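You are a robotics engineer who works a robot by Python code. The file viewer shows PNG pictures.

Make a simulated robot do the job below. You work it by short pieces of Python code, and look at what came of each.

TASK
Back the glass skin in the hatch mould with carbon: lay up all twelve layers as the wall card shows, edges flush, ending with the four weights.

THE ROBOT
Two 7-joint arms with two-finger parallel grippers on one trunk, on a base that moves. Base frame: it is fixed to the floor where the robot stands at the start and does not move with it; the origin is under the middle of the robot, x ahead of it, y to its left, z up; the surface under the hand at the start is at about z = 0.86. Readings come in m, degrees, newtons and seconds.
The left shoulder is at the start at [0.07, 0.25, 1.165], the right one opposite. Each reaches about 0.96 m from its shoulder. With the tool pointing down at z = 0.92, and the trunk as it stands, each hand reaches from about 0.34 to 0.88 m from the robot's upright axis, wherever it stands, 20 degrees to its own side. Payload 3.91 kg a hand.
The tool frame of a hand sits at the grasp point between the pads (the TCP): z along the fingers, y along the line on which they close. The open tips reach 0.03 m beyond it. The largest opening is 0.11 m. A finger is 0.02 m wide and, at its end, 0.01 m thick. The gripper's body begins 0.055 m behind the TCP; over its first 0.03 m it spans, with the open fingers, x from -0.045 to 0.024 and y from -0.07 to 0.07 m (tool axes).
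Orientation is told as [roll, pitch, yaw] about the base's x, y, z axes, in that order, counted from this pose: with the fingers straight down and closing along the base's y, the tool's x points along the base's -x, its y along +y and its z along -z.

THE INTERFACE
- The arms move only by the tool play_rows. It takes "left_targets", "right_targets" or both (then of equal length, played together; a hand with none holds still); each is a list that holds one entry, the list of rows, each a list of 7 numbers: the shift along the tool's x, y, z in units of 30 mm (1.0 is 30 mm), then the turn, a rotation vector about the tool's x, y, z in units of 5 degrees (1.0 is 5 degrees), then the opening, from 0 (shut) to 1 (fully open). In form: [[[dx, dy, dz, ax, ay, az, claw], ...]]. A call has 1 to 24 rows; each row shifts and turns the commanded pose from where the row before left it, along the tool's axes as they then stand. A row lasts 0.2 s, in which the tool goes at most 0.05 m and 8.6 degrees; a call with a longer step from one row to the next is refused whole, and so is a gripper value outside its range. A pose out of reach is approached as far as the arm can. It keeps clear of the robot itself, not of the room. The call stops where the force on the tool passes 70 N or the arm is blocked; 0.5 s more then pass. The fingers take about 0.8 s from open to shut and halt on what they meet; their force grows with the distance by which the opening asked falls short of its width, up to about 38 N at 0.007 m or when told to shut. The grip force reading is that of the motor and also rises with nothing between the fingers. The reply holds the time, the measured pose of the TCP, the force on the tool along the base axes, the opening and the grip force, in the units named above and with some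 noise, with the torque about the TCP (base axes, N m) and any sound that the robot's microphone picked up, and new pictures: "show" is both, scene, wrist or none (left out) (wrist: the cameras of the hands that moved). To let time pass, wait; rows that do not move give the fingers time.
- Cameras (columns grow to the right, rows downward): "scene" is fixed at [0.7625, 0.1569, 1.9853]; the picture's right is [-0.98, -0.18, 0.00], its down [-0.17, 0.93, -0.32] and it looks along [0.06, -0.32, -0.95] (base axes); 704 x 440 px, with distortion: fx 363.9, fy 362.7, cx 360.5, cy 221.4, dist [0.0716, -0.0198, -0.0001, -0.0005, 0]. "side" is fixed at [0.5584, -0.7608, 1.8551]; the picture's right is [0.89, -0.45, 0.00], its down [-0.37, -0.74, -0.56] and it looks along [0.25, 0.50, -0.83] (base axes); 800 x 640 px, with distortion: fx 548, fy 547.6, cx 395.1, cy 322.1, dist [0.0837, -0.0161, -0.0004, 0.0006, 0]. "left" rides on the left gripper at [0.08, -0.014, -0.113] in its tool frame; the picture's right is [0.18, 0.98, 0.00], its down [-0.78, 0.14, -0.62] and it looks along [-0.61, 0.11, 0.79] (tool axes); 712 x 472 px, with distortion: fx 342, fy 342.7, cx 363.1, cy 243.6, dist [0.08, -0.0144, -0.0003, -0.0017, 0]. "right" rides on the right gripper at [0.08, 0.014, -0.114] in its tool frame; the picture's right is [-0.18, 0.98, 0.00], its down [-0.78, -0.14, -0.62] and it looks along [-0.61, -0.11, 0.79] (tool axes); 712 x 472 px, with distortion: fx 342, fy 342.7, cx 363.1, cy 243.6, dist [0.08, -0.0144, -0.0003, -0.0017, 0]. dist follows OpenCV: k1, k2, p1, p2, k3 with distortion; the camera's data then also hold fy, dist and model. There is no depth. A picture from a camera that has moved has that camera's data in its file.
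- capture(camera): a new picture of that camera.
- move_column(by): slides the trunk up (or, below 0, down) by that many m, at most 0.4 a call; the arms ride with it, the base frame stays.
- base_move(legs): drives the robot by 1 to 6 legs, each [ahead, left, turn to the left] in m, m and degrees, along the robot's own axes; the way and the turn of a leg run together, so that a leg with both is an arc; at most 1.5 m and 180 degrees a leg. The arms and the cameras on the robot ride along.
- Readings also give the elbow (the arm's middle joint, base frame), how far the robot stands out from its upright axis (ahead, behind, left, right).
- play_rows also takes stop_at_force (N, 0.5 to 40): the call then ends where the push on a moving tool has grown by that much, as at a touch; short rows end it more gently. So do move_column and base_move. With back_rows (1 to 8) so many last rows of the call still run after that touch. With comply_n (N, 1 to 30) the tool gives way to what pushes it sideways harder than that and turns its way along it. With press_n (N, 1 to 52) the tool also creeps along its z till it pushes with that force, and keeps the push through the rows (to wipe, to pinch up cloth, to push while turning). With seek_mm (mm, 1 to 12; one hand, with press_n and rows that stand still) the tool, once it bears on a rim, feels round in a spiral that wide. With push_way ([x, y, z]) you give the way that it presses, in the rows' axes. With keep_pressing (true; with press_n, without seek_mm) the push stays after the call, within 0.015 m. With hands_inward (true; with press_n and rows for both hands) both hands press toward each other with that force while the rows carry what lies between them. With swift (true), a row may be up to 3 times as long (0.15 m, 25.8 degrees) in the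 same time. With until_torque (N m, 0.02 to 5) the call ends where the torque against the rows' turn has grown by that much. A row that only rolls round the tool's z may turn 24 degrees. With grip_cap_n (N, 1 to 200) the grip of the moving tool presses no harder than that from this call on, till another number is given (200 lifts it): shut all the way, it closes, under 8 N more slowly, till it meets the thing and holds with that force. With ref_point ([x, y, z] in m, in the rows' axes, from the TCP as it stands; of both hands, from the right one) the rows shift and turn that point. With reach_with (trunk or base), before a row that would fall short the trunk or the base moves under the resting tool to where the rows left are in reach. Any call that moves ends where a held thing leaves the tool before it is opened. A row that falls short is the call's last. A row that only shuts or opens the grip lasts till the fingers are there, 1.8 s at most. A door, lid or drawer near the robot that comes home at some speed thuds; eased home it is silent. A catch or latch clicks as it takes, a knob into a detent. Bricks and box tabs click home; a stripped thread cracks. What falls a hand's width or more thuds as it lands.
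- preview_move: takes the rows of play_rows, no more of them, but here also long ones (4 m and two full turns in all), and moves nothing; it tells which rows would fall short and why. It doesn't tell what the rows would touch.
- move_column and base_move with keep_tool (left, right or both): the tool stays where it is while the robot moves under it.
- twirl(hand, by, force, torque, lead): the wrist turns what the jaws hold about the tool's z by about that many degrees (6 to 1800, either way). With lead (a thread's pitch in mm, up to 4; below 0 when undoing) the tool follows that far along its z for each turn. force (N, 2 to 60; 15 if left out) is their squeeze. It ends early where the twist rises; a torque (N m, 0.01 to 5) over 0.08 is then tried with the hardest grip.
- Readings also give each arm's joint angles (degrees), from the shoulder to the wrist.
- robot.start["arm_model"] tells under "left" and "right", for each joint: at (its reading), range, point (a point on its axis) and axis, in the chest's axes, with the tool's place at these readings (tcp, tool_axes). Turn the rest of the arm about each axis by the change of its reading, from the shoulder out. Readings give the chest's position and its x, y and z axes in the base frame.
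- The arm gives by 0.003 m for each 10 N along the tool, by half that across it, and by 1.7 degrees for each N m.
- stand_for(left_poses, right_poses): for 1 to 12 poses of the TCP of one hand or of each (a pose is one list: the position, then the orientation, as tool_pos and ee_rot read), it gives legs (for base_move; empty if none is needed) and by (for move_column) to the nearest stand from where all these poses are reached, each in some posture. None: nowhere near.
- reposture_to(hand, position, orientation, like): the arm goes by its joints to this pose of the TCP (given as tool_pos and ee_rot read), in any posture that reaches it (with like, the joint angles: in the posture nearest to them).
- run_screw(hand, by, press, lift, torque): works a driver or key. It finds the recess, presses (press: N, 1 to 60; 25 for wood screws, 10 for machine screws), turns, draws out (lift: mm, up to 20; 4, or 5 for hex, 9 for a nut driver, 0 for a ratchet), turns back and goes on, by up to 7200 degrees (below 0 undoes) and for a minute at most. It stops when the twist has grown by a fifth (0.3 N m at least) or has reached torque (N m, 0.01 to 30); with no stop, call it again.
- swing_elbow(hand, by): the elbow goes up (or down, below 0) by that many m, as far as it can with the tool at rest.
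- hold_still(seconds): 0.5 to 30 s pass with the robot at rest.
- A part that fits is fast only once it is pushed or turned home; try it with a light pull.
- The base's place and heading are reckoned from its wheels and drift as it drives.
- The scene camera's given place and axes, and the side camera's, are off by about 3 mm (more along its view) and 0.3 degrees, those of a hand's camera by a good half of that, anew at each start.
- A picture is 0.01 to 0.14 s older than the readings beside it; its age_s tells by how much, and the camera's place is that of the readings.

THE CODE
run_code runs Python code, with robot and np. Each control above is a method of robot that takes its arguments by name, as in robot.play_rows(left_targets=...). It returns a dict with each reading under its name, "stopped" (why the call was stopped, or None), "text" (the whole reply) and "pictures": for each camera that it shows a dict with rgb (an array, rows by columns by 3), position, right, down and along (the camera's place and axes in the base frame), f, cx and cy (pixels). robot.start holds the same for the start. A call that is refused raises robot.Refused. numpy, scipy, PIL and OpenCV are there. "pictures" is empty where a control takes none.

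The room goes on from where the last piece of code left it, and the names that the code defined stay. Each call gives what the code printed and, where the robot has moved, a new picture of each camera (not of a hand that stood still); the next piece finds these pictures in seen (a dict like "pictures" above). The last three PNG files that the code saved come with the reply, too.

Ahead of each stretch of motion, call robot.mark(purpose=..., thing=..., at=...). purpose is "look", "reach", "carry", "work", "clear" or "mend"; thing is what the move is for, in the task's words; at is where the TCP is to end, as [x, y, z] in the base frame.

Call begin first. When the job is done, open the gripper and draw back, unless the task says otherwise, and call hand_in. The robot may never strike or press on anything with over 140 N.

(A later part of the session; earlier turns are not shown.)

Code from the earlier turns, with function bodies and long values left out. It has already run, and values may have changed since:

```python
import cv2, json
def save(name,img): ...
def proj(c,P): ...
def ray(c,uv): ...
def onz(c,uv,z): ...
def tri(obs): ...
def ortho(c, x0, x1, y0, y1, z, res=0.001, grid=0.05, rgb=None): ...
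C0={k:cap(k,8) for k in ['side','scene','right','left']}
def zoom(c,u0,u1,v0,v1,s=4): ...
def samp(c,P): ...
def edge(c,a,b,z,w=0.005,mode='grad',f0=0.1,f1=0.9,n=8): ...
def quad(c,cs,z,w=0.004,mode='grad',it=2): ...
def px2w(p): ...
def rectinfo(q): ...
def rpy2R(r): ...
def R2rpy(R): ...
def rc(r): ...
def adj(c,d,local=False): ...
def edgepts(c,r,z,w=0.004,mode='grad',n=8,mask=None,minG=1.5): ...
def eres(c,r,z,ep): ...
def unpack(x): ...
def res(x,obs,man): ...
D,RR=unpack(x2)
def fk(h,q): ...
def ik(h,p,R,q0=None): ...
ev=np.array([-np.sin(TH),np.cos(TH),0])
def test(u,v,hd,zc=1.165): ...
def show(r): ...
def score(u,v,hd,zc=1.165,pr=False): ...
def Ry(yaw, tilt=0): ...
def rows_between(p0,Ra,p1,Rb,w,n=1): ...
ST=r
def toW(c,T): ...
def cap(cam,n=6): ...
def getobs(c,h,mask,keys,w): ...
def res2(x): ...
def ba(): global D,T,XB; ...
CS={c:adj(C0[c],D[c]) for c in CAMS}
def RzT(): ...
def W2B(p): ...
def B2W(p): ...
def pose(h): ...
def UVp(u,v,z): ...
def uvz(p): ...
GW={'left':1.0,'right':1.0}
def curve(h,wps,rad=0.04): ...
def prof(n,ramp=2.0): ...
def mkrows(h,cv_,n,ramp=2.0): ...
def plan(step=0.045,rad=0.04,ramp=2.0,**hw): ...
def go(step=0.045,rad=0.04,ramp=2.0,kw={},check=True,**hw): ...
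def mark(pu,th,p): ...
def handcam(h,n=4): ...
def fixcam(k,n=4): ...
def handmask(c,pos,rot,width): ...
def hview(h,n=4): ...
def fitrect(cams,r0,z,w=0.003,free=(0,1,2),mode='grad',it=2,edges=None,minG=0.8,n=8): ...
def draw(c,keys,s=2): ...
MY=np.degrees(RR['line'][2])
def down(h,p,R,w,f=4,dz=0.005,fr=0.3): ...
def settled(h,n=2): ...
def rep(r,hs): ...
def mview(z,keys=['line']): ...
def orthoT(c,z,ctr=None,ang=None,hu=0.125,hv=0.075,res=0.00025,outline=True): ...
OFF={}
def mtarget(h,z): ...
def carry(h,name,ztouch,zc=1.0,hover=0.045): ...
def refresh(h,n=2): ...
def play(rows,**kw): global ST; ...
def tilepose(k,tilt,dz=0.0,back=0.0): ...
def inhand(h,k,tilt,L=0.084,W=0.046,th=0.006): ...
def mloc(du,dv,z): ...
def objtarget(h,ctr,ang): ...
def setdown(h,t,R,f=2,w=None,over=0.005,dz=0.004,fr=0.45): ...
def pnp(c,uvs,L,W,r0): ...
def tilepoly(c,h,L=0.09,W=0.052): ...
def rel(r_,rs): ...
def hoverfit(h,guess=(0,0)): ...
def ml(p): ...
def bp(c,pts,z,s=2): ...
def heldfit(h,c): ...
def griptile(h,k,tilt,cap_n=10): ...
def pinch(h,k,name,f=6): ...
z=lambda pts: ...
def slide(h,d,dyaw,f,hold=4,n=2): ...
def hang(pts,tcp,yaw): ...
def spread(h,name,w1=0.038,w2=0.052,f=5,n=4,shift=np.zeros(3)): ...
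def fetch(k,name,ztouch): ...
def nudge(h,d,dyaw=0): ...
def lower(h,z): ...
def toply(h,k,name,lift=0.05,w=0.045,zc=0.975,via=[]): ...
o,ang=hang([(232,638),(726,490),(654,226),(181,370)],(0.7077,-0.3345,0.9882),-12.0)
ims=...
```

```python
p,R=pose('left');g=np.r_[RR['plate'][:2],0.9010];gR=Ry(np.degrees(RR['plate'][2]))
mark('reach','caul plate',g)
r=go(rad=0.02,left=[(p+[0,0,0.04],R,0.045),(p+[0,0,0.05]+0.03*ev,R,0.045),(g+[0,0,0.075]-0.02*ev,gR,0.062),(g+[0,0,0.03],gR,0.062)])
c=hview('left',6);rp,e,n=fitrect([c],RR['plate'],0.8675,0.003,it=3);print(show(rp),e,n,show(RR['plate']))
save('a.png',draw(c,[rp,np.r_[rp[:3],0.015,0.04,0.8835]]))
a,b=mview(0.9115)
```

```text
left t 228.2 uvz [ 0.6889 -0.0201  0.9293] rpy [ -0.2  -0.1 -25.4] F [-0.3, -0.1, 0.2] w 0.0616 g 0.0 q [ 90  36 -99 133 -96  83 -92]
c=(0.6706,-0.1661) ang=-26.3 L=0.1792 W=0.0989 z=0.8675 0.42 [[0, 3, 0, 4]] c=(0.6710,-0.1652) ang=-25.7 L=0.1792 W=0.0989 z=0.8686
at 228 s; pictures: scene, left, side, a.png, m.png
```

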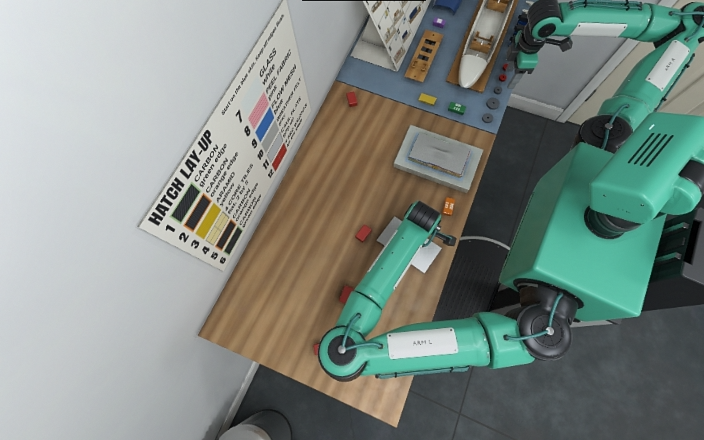

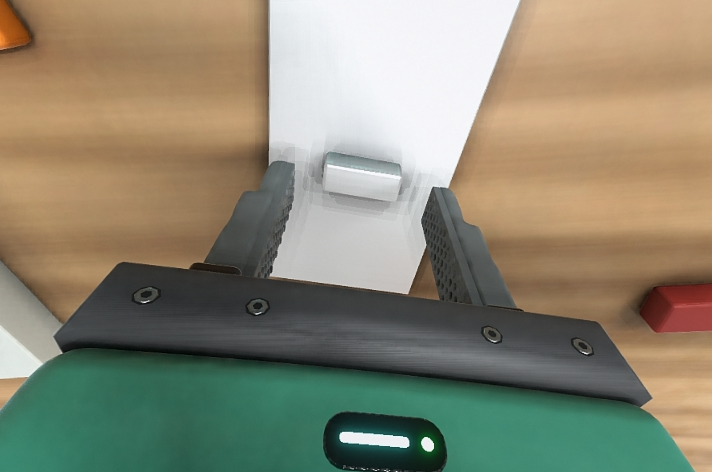

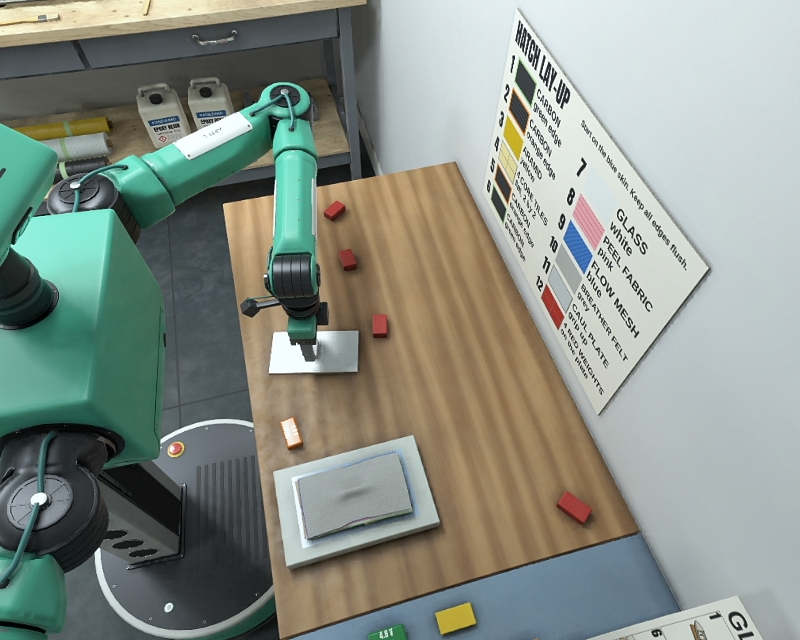

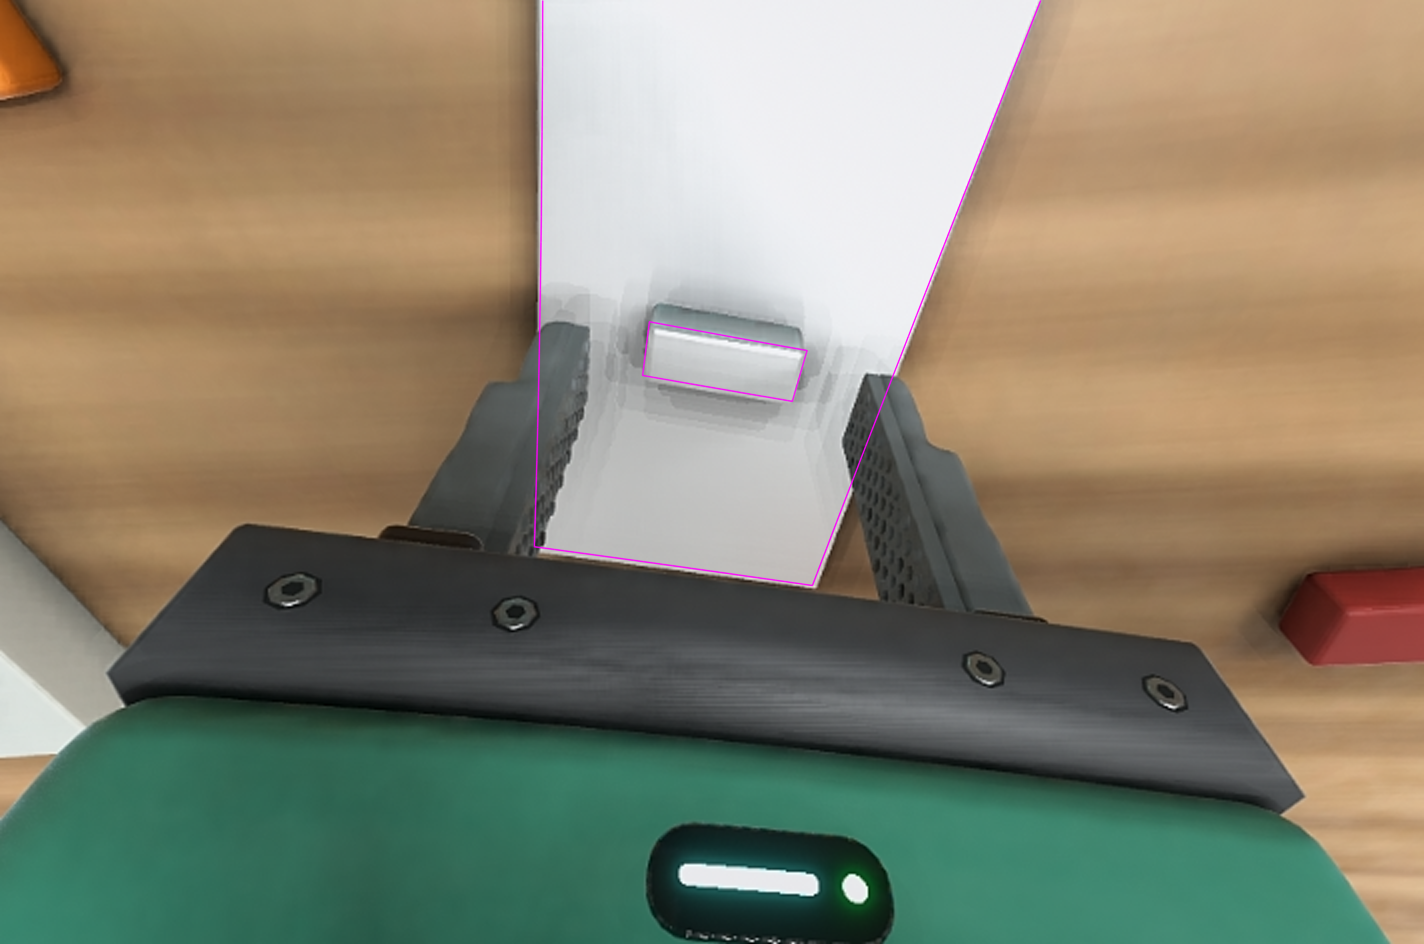

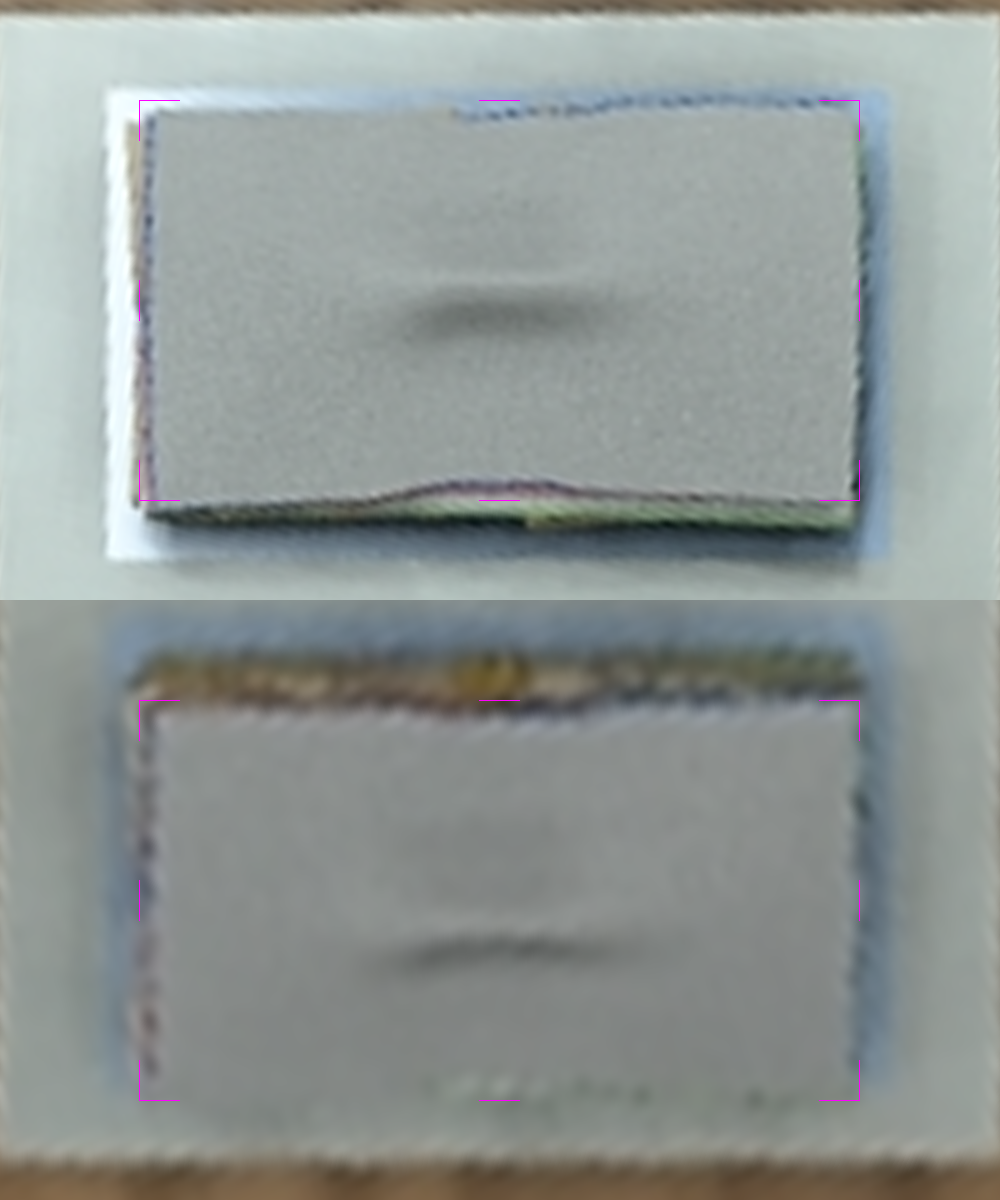

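```python
import inspect
print(pose('left'), g, rp, RR['plate'])
for k in RR: print(k, np.round(RR[k],4))
```

```text
(array([ 0.66912297, -0.16524015,  0.92934265]), array([[-9.03540797e-01,  4.28501114e-01, -9.07854708e-04],
       [ 4.28500805e-01,  9.03530932e-01, -4.34919854e-03],
       [-1.04336161e-03, -4.31869479e-03, -9.99990130e-01]])) [ 0.6710486  -0.16520663  0.901     ] [ 0.67058944 -0.16613945 -0.45870904  0.17920951  0.09889681  0.8675    ] [ 0.6710486  -0.16520663 -0.44874058  0.17920951  0.09889681  0.86864534]
grey [ 1.0092  0.1473 -0.2113  0.1801  0.0995  0.8628]
greenB [ 0.9835  0.025  -0.2123  0.1801  0.0995  0.8628]
pink [ 0.9577 -0.0977 -0.2154  0.1801  0.0995  0.8628]
white [ 0.9324 -0.2192 -0.2111  0.1801  0.0995  0.8628]
orangeB [ 0.907  -0.3411 -0.2104  0.1801  0.0995  0.8628]
yellow [ 0.8817 -0.4634 -0.2145  0.1801  0.0995  0.8628]
blue [ 0.7488  0.242  -0.2127  0.1801  0.0995  0.8628]
orangeA [ 0.7233  0.1208 -0.2171  0.1801  0.0995  0.8628]
greenA [ 0.6979 -0.0016 -0.2137  0.1801  0.0995  0.8628]
line [ 0.6208 -0.4787 -0.2067  0.1813  0.1014  0.8914]
plate [ 0.671  -0.1652 -0.4487  0.1792  0.0989  0.8686]
T1 [ 1.118  -0.0554  1.1694  0.0837  0.0461  0.8689]
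T2 [ 1.0782 -0.206   1.1718  0.0837  0.0467  0.8686]
T3 [ 1.0156 -0.4379  1.4376  0.0839  0.0464  0.8687]
T4 [ 0.8722 -0.5844  1.7749  0.0831  0.0454  0.8689]
W1 [0.8679 0.1844 0.4539 0.05   0.03   0.882 ]
W2 [0.8319 0.0279 1.4067 0.05   0.03   0.882 ]
W3 [ 0.8202 -0.1689  1.1035  0.05    0.03    0.882 ]
W4 [ 0.9521 -0.6609  1.989   0.05    0.03    0.882 ]
at 228 s; pictures: none, as the robot has not moved
```

```python
c=hview('left')
save('h.png',draw(c,['plate',rp],2))
a,b=mview(0.911)
save('s.png',a['rgb'])
print(uvz(pose('left')[0]),uvz(g),GW)
```

```text
[ 0.6889 -0.0201  0.9293] [ 0.6908 -0.0197  0.901 ] {'left': 0.5636363636363636, 'right': 0.4909090909090909}
at 228 s; pictures: h.png, m.png, s.png
```

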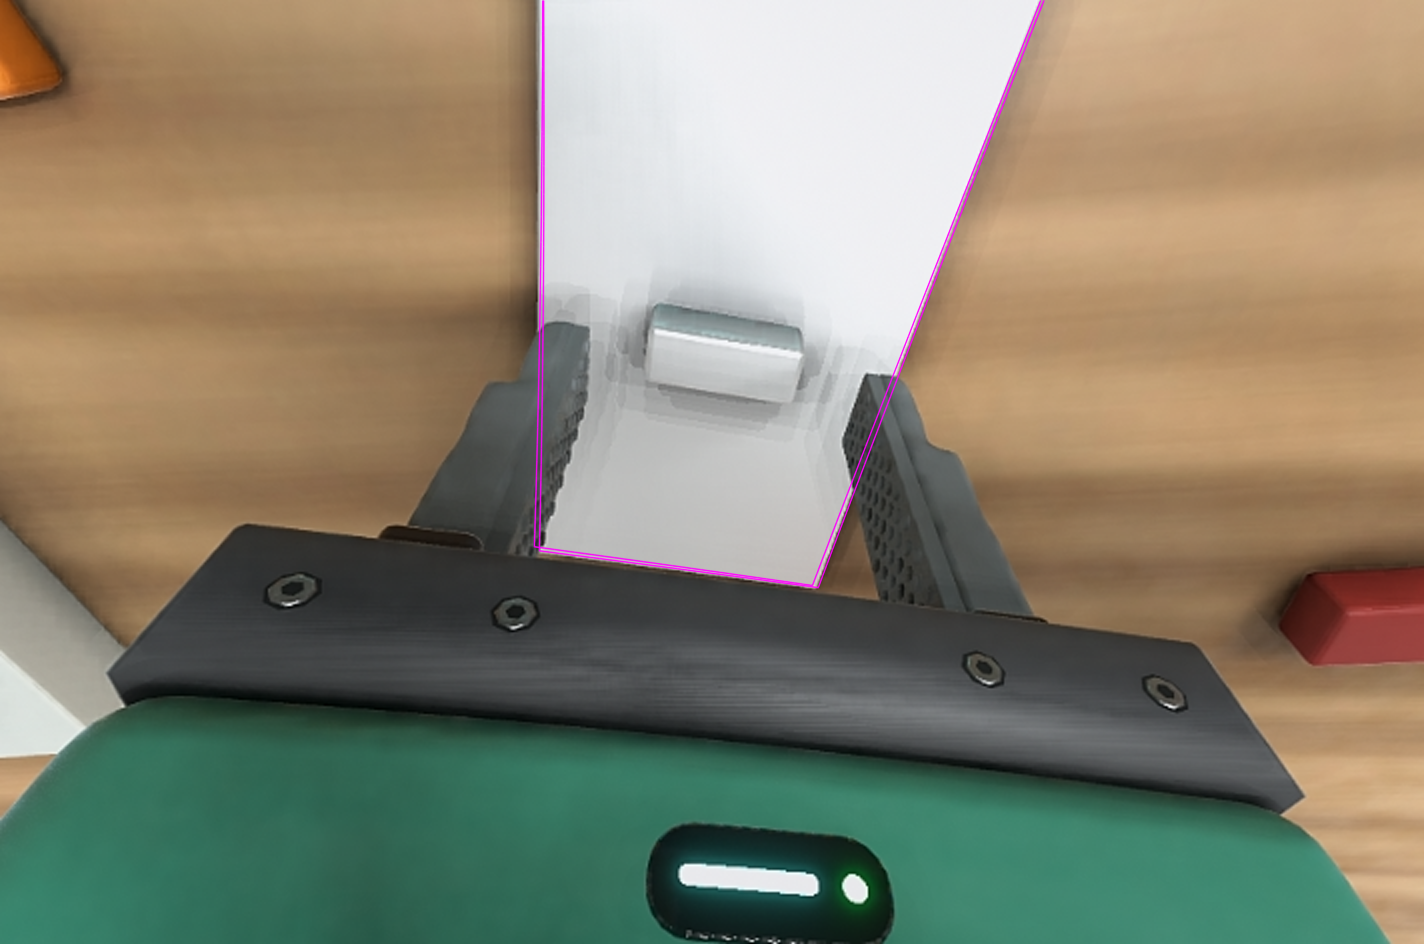

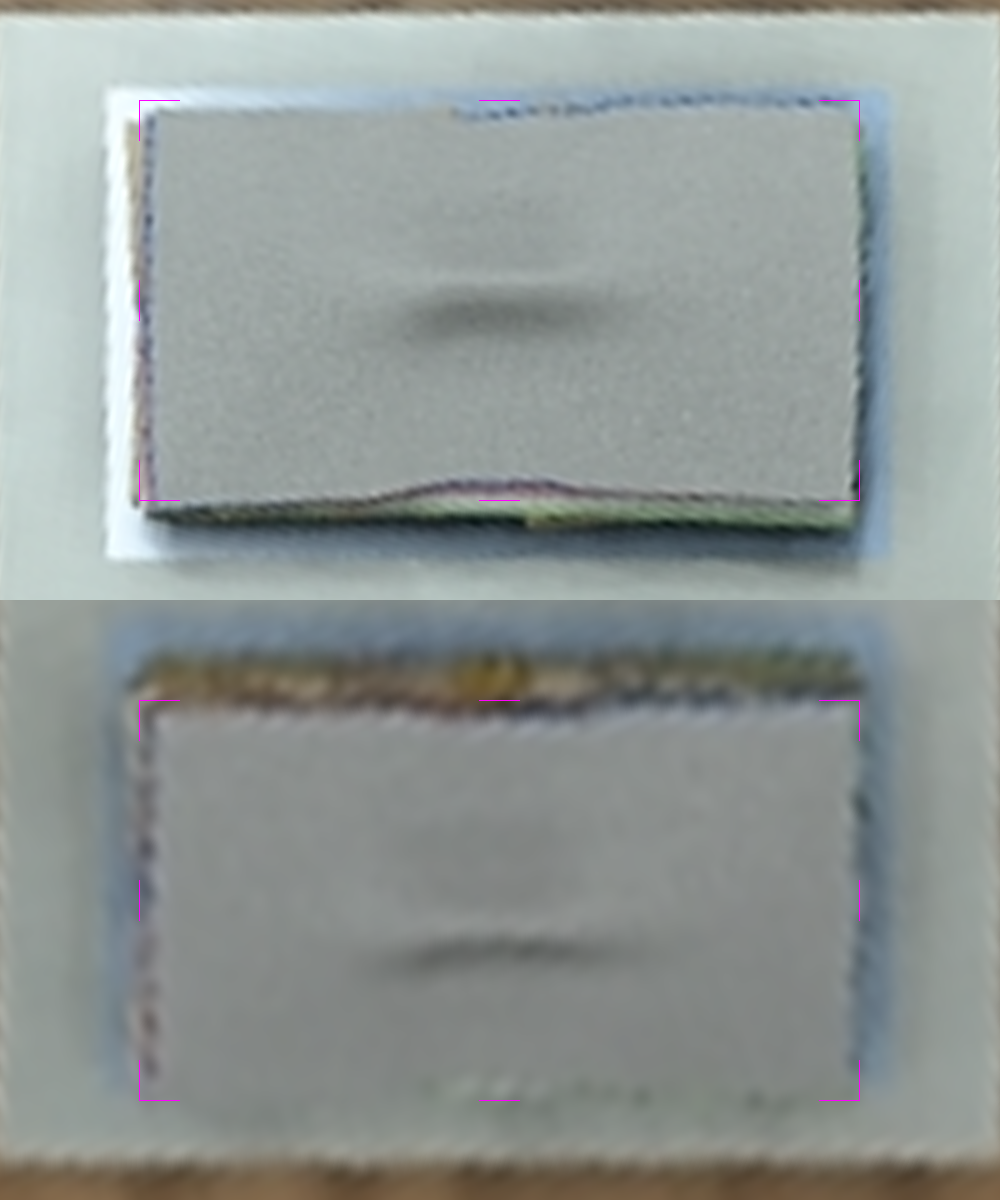

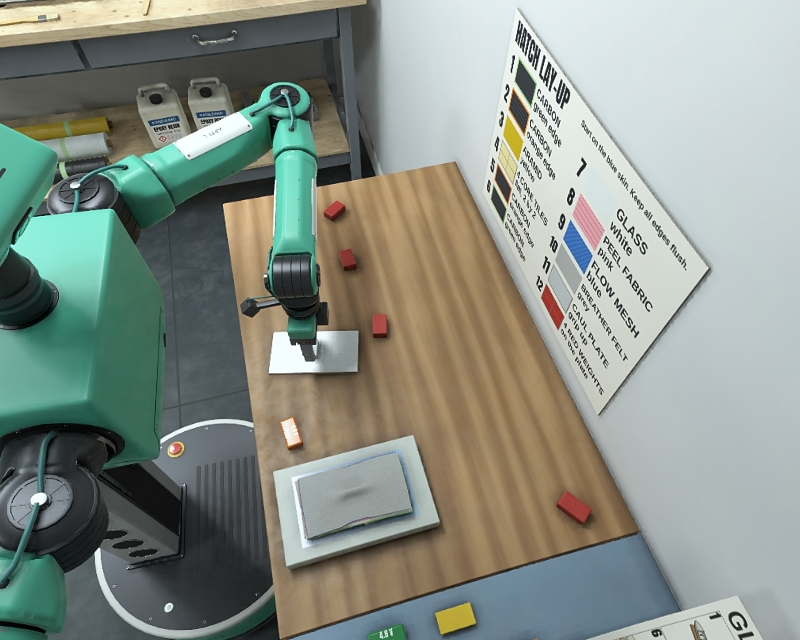

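```python
g=np.array([0.6710,-0.1662,0.9005])
r=down('left',g,gR,0.056,f=4)
print('err',uvz(pose('left')[0]-g))
if not r['stopped']:
    r=play({'left':[[0,0,0,0,0,0,0.0]]})
c=hview('left');save('h.png',draw(c,['plate',rp],2))
print(uvz(pose('left')[0]),ST['left_width'],ST['left_ee_rot'])
```

```text
left t 229.7 uvz [ 0.692  -0.0233  0.9014] rpy [ -0.1   0.1 -25.8] F [-0.2, -0.1, -0.2] w 0.0563 g 0.0 q [  87   35 -101  131 -100   82  -93]
err [ 0.001  -0.0026  0.0009]
left t 230.7 uvz [ 0.6918 -0.0231  0.9019] rpy [ -0.    0.  -25.9] F [-1.6, -0.9, 1.2] w 0.0394 g 38.0 q [  87   35 -101  131 -100   82  -93]
[ 0.6918 -0.0231  0.9019] 0.0394 [np.float64(-0.03336556628006193), np.float64(0.031298196481593155), np.float64(-26.28207926716882)]
at 231 s; pictures: scene, left, side, h.png
```

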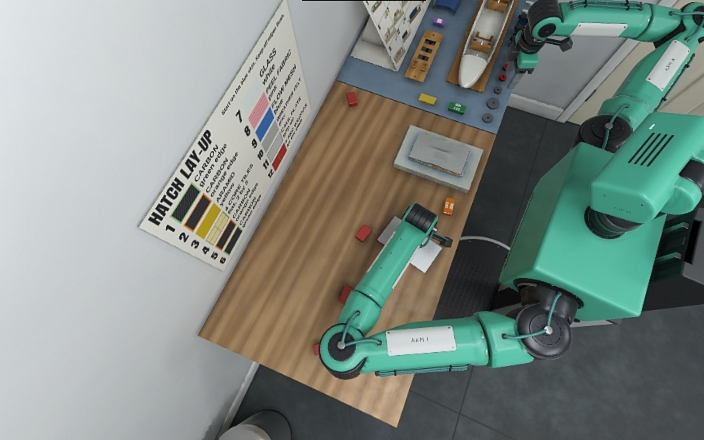

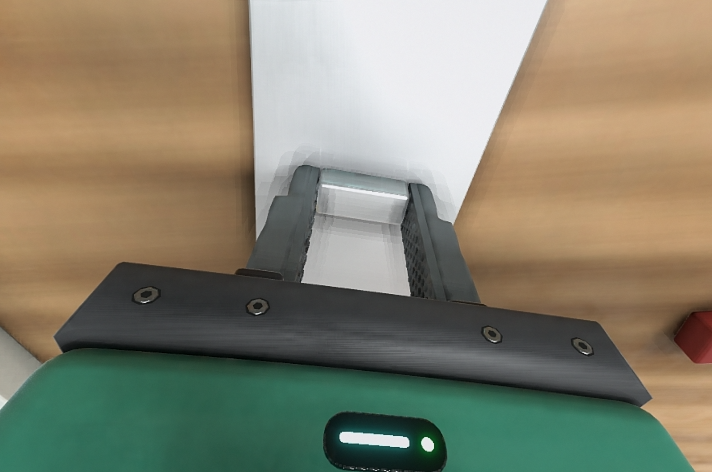

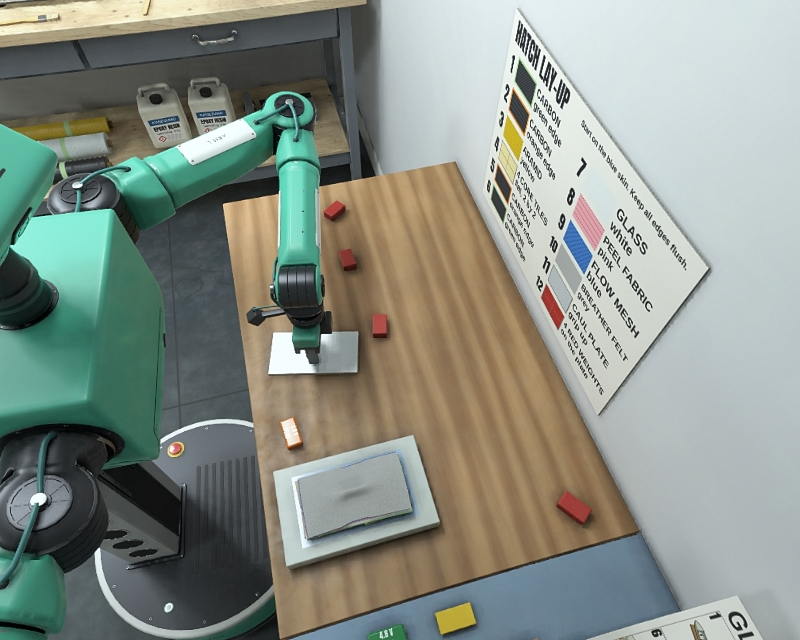

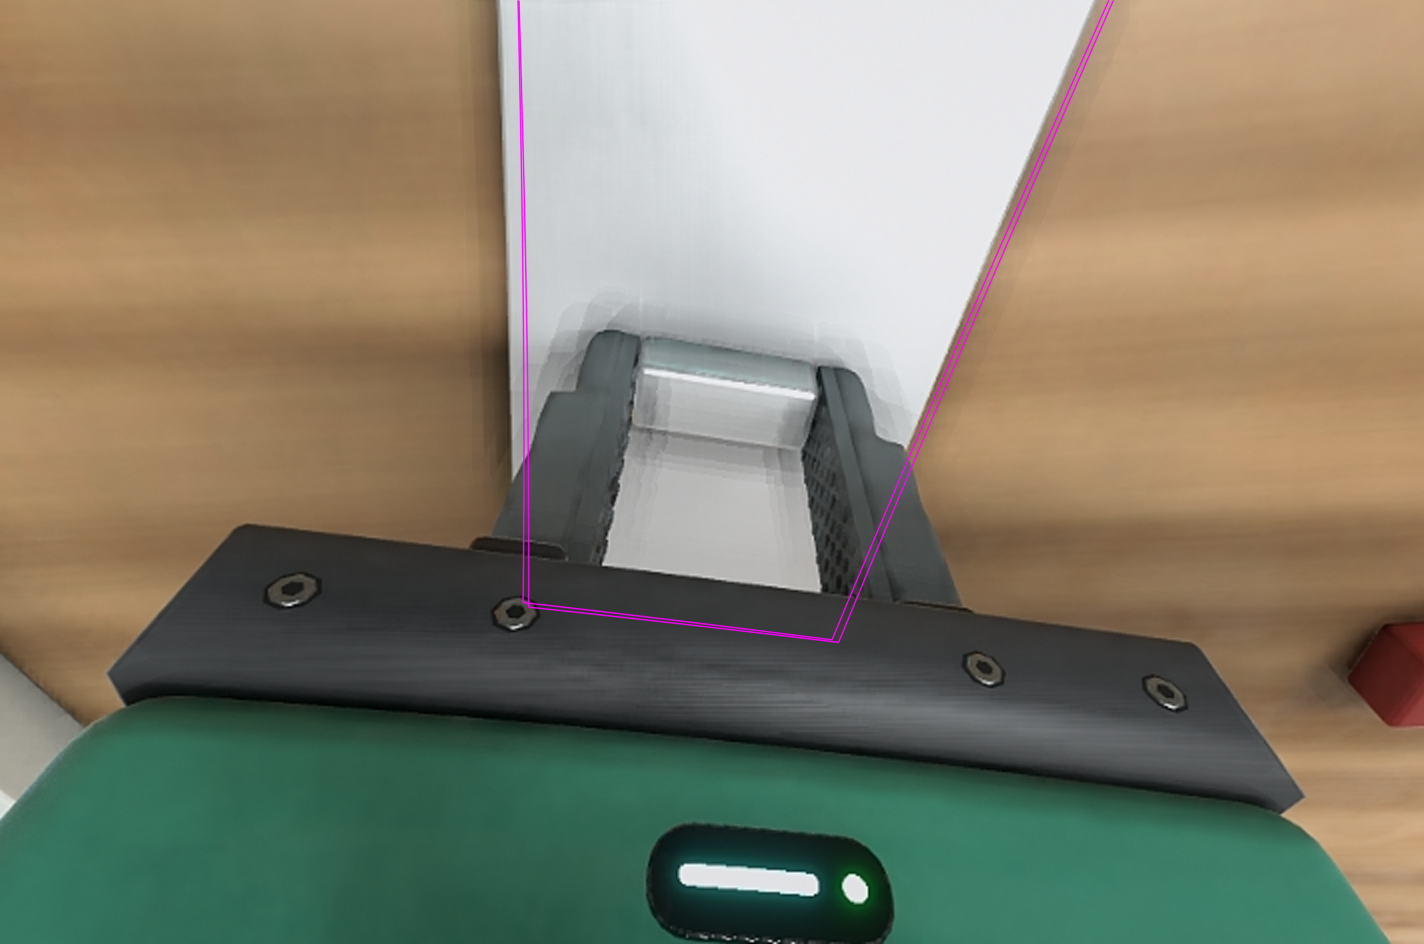

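```python
p,R=pose('left')
t=mloc(0.001,-0.0005,0.950);tR=Ry(MY)
mark('carry','caul plate',t)
r=go(step=0.045,rad=0.05,left=[(np.r_[p[:2],0.995],R,0),(np.r_[t[:2],1.0],tR,0),(np.r_[t[:2],0.973],tR,0)])
print(ml(pose('left')[0]))
zt=pose('left')[0][2]-(0.9019-0.8682)
a,b=mview(zt)
c=hview('left');save('h.png',draw(c,[np.r_[RR['line'][:3],0.18,0.1,zt]],2))
```

```text
left t 233.5 uvz [ 0.7094 -0.3362  0.9701] rpy [ -0.3   0.  -12. ] F [0.4, 0.9, -5.0] w 0.0394 g 38.0 q [ 94 -10 -94  89 -86  85 -77]
[0.0014 0.0005]
at 233 s; pictures: scene, left, side, m.png, h.png
```

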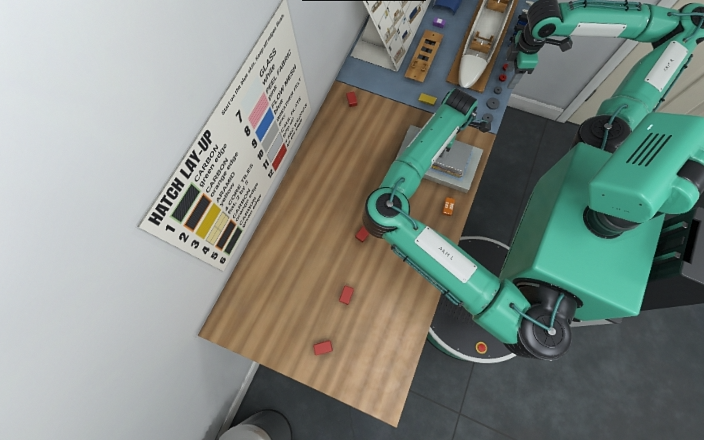

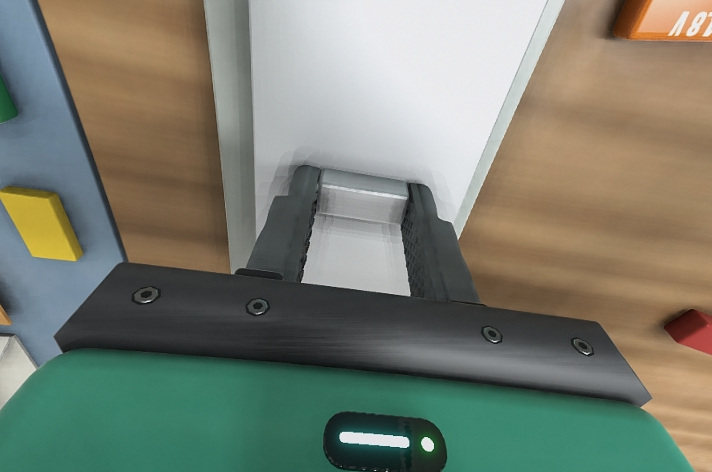

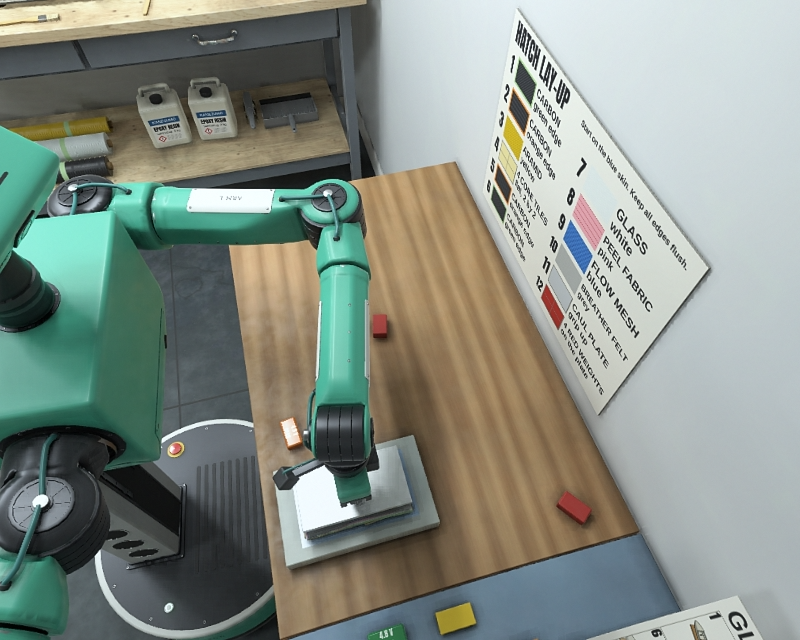

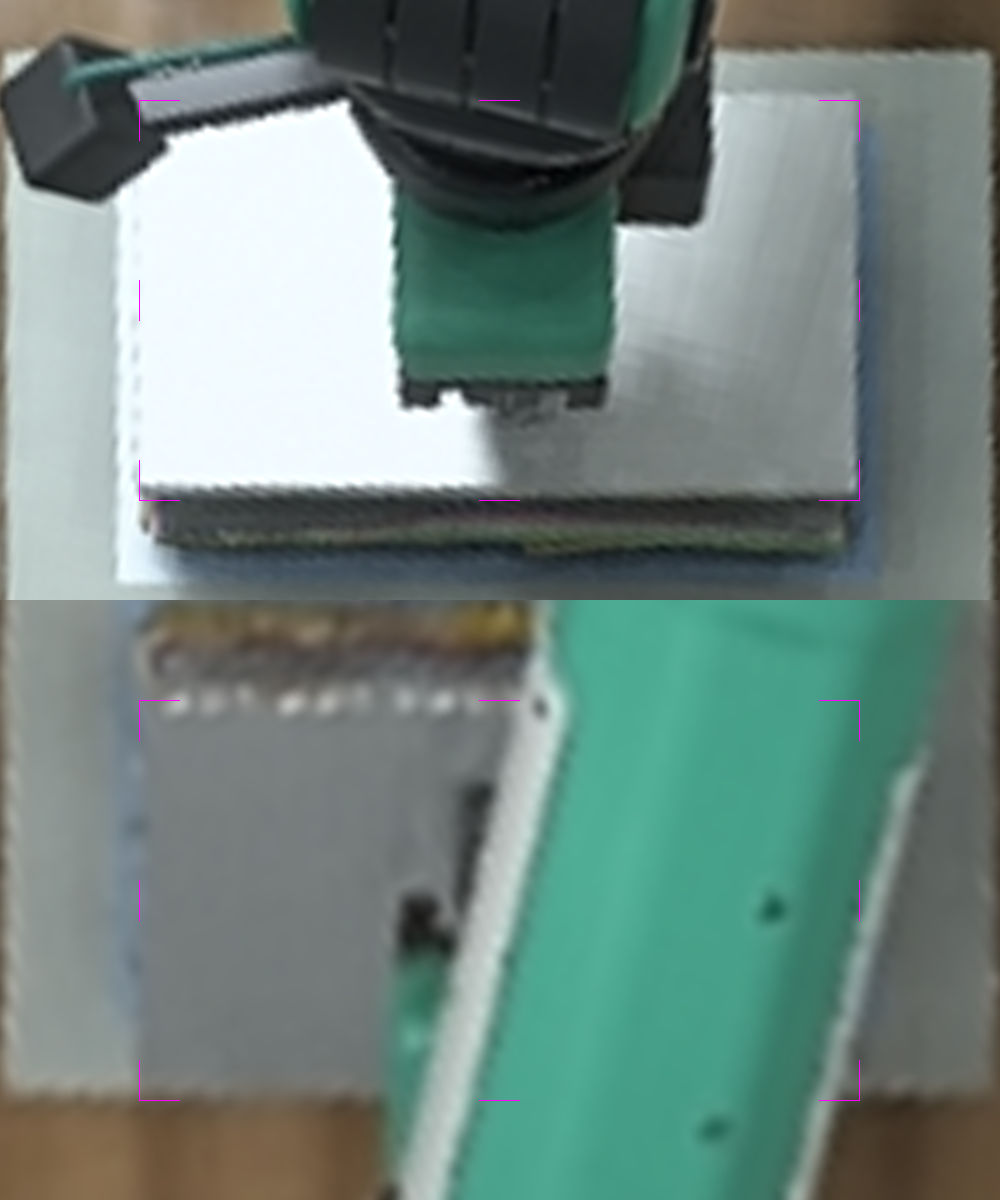

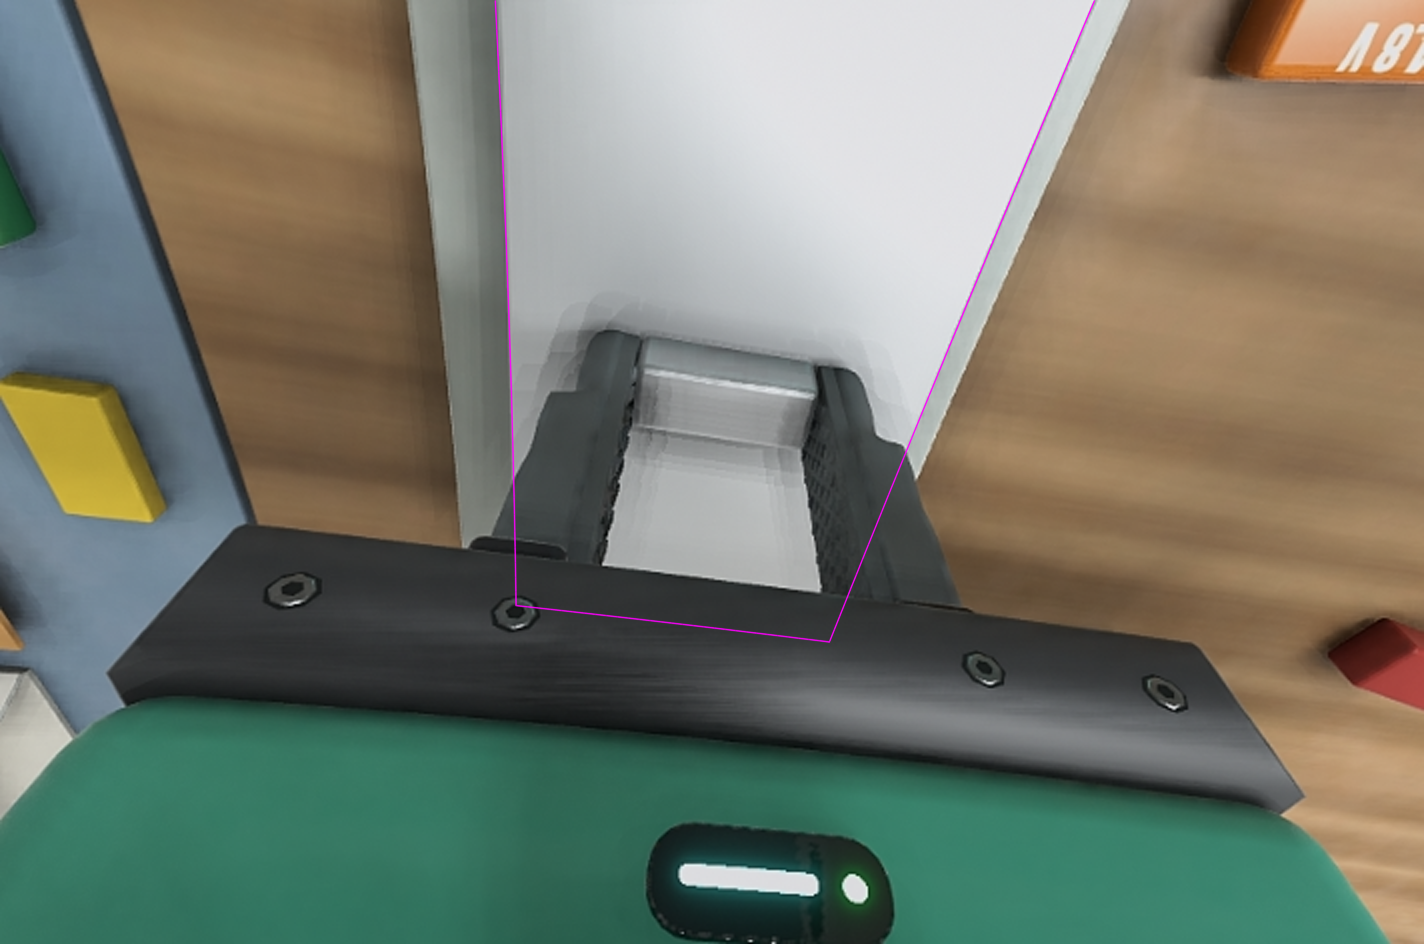

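```python
t=mloc(0.0015,-0.0003,0.9490);tR=Ry(MY+0.2)
r=setdown('left',t,tR,f=7,over=0.006)
print(r['stopped'],ml(pose('left')[0]))
zt=pose('left')[0][2]-(0.9019-0.8682);print(zt)
a,b=mview(zt)
c=hview('left');save('h.png',draw(c,[np.r_[RR['line'][:3],0.18,0.1,zt]],2))
```

```text
STOPPED stopped in row 6 (left hand): the force on the tool changed by as much as was asked; the c
left t 235.3 uvz [ 0.7101 -0.3385  0.9526] rpy [  0.3  -0.1 -11.5] F [0.0, 0.4, -1.5] w 0.0394 g 38.2 q [ 93 -11 -95  88 -87  84 -76]
err [ 0.0006 -0.0015  0.0036]
stopped in row 6 (left hand): the force on the tool changed by as much as was asked; the commanded pose now lies on the row's line, as far along as the tool got [ 0.0021 -0.0018]
0.9188752129489428
at 235 s; pictures: scene, left, side, m.png, h.png
```

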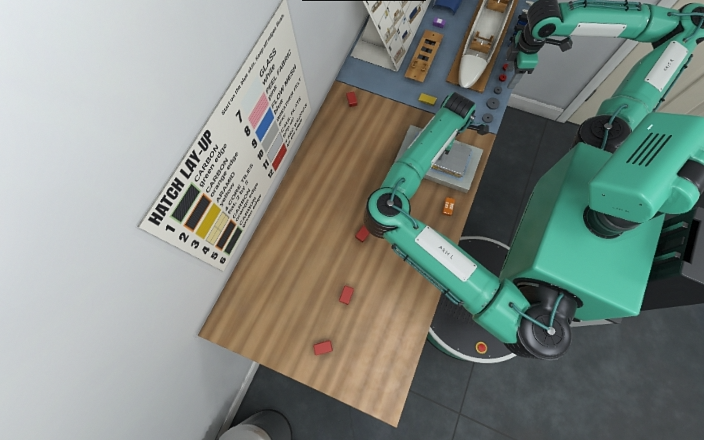

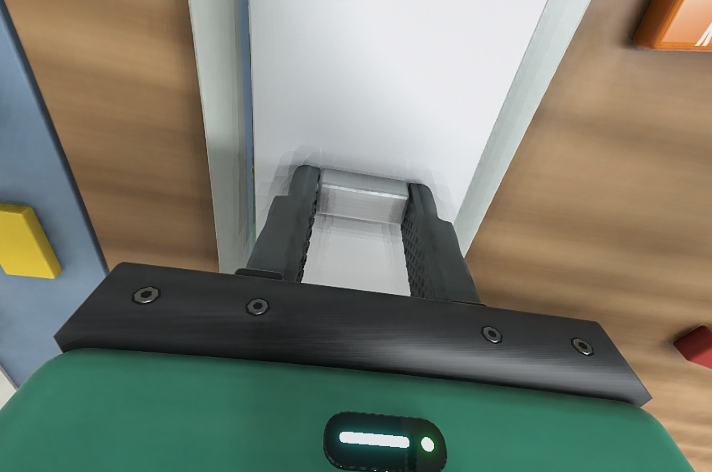

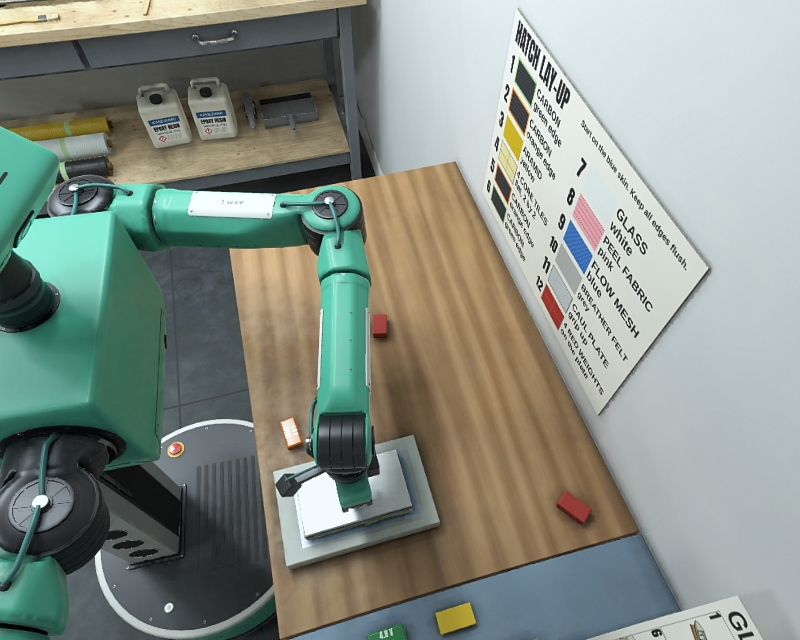

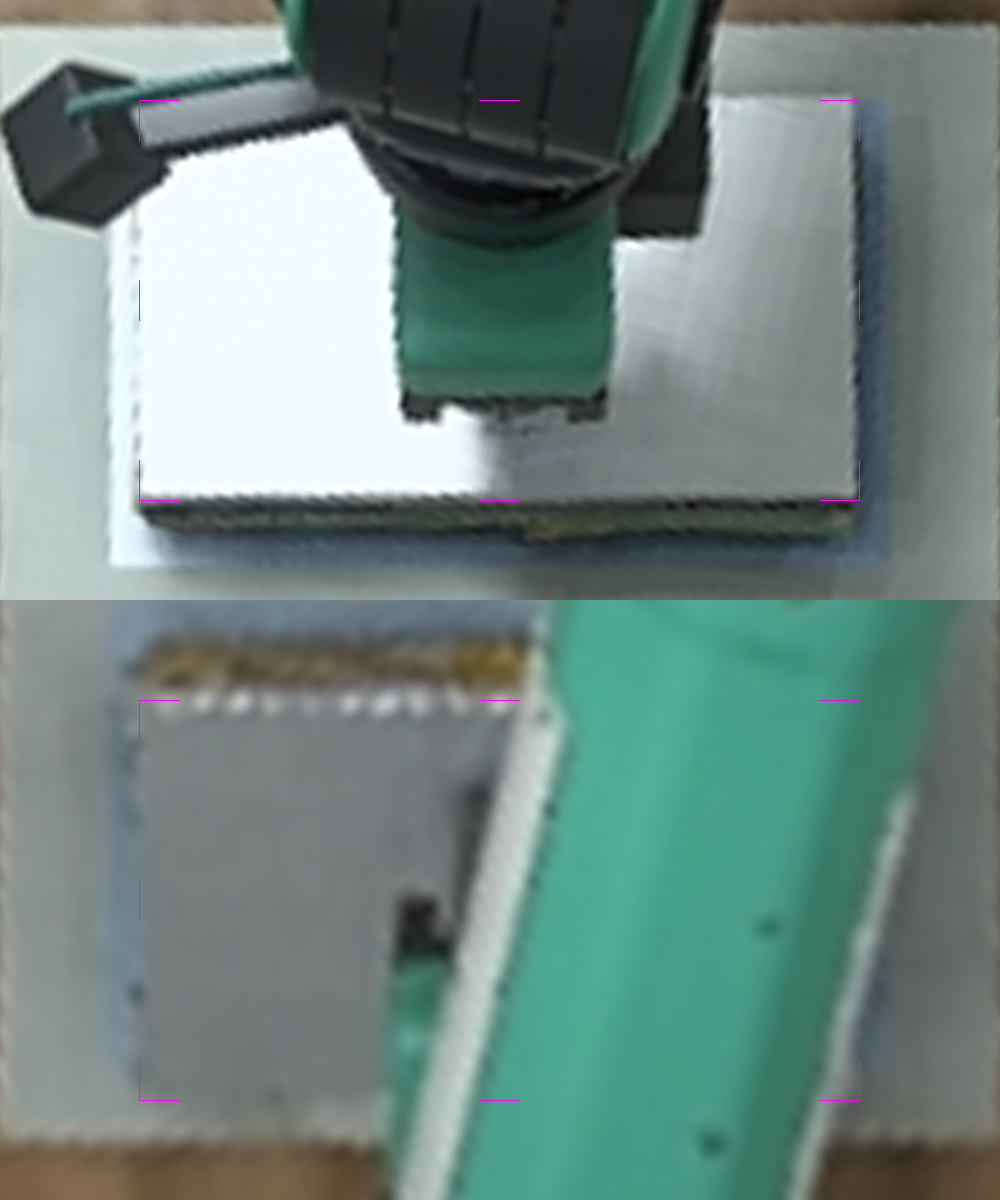

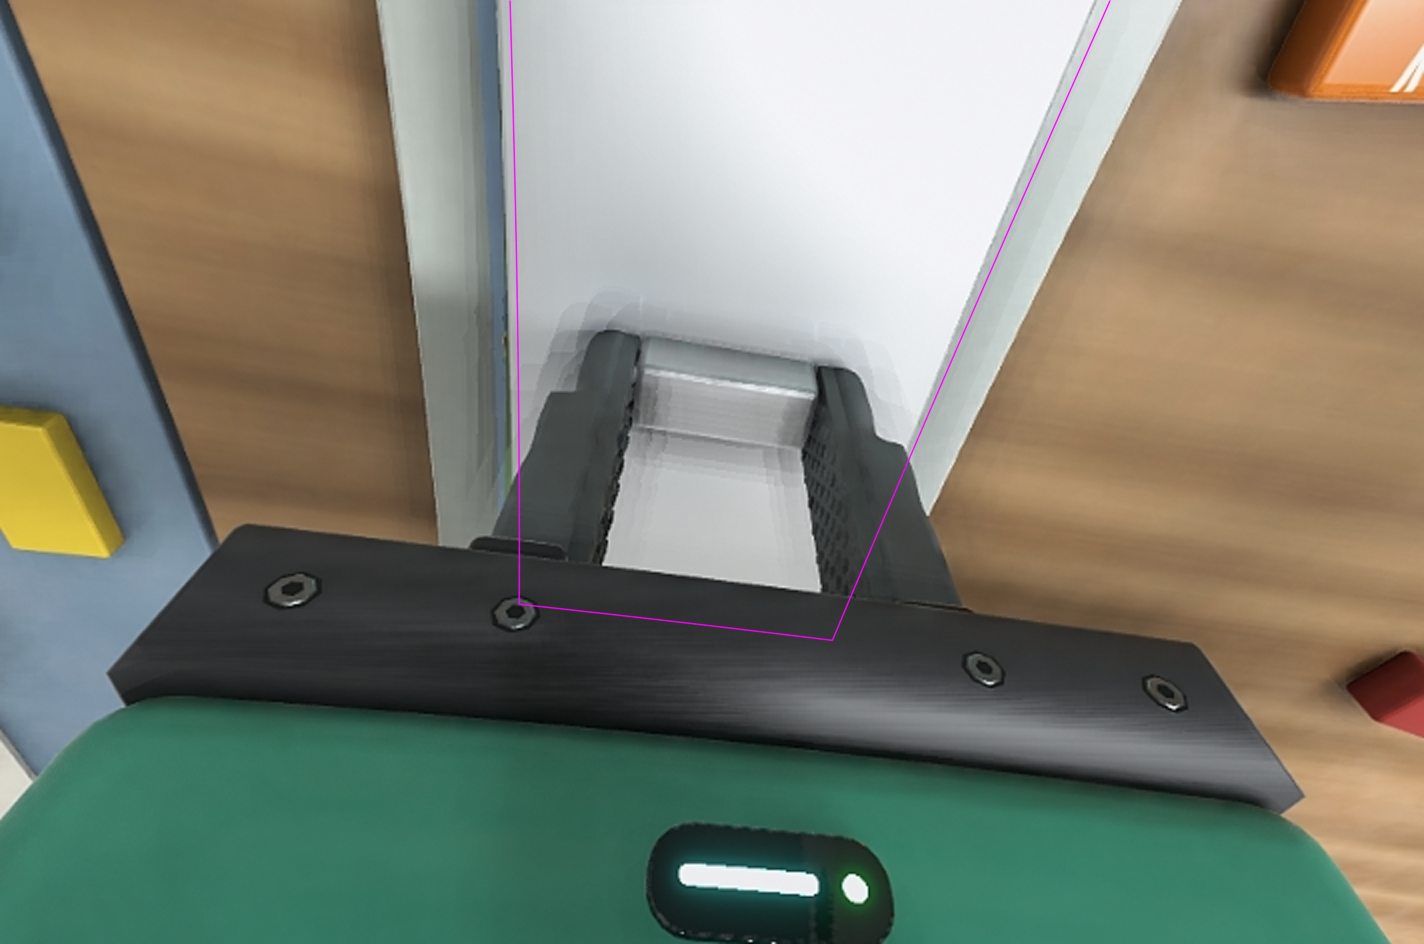

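```python
RR['W1'][:2]=[0.867,0.186];RR['W2'][:2]=[0.833,0.032];RR['W3'][:2]=[0.819,-0.164];RR['W4'][:2]=[0.950,-0.662]
p,R=pose('left')
mark('clear','caul plate',np.r_[p[:2],1.0])
r=play({'left':[[0,0,0,0,0,0,0.054/0.11]]})
w=RR['W3'];h=np.r_[w[:2],0.928];hR=Ry(np.degrees(w[2]))
mark('reach','red weight',np.r_[w[:2],0.896])
r=go(step=0.045,rad=0.04,left=[(np.r_[p[:2],1.01],R,0.054),(np.r_[w[:2],0.99],hR,0.054),(h,hR,0.054)])
c=hview('left')
rw=fitrect([c],w,0.882,w=0.006,free=(0,1,2),n=8,it=3);print(show(rw[0]),rw[1:])
save('h.png',draw(c,[rw[0]],2))
a,b=mview(0.918)
```

```text
left t 235.8 uvz [ 0.7104 -0.3374  0.9512] rpy [  0.4   0.1 -11.5] F [-0.2, 0.4, 0.2] w 0.0535 g 0.0 q [ 92 -11 -95  88 -87  84 -76]
left t 239.1 uvz [0.8362 0.0174 0.9267] rpy [-0.2 -0.1 63.2] F [-0.1, 0.2, 0.2] w 0.0535 g 0.0 q [  92   40 -100  112  -92   81  -28]
c=(0.8213,-0.1726) ang=64.0 L=0.0500 W=0.0300 z=0.8820 (np.float64(0.56), [[8, 8, 8, 8]])
at 239 s; pictures: scene, left, side, h.png, m.png
```

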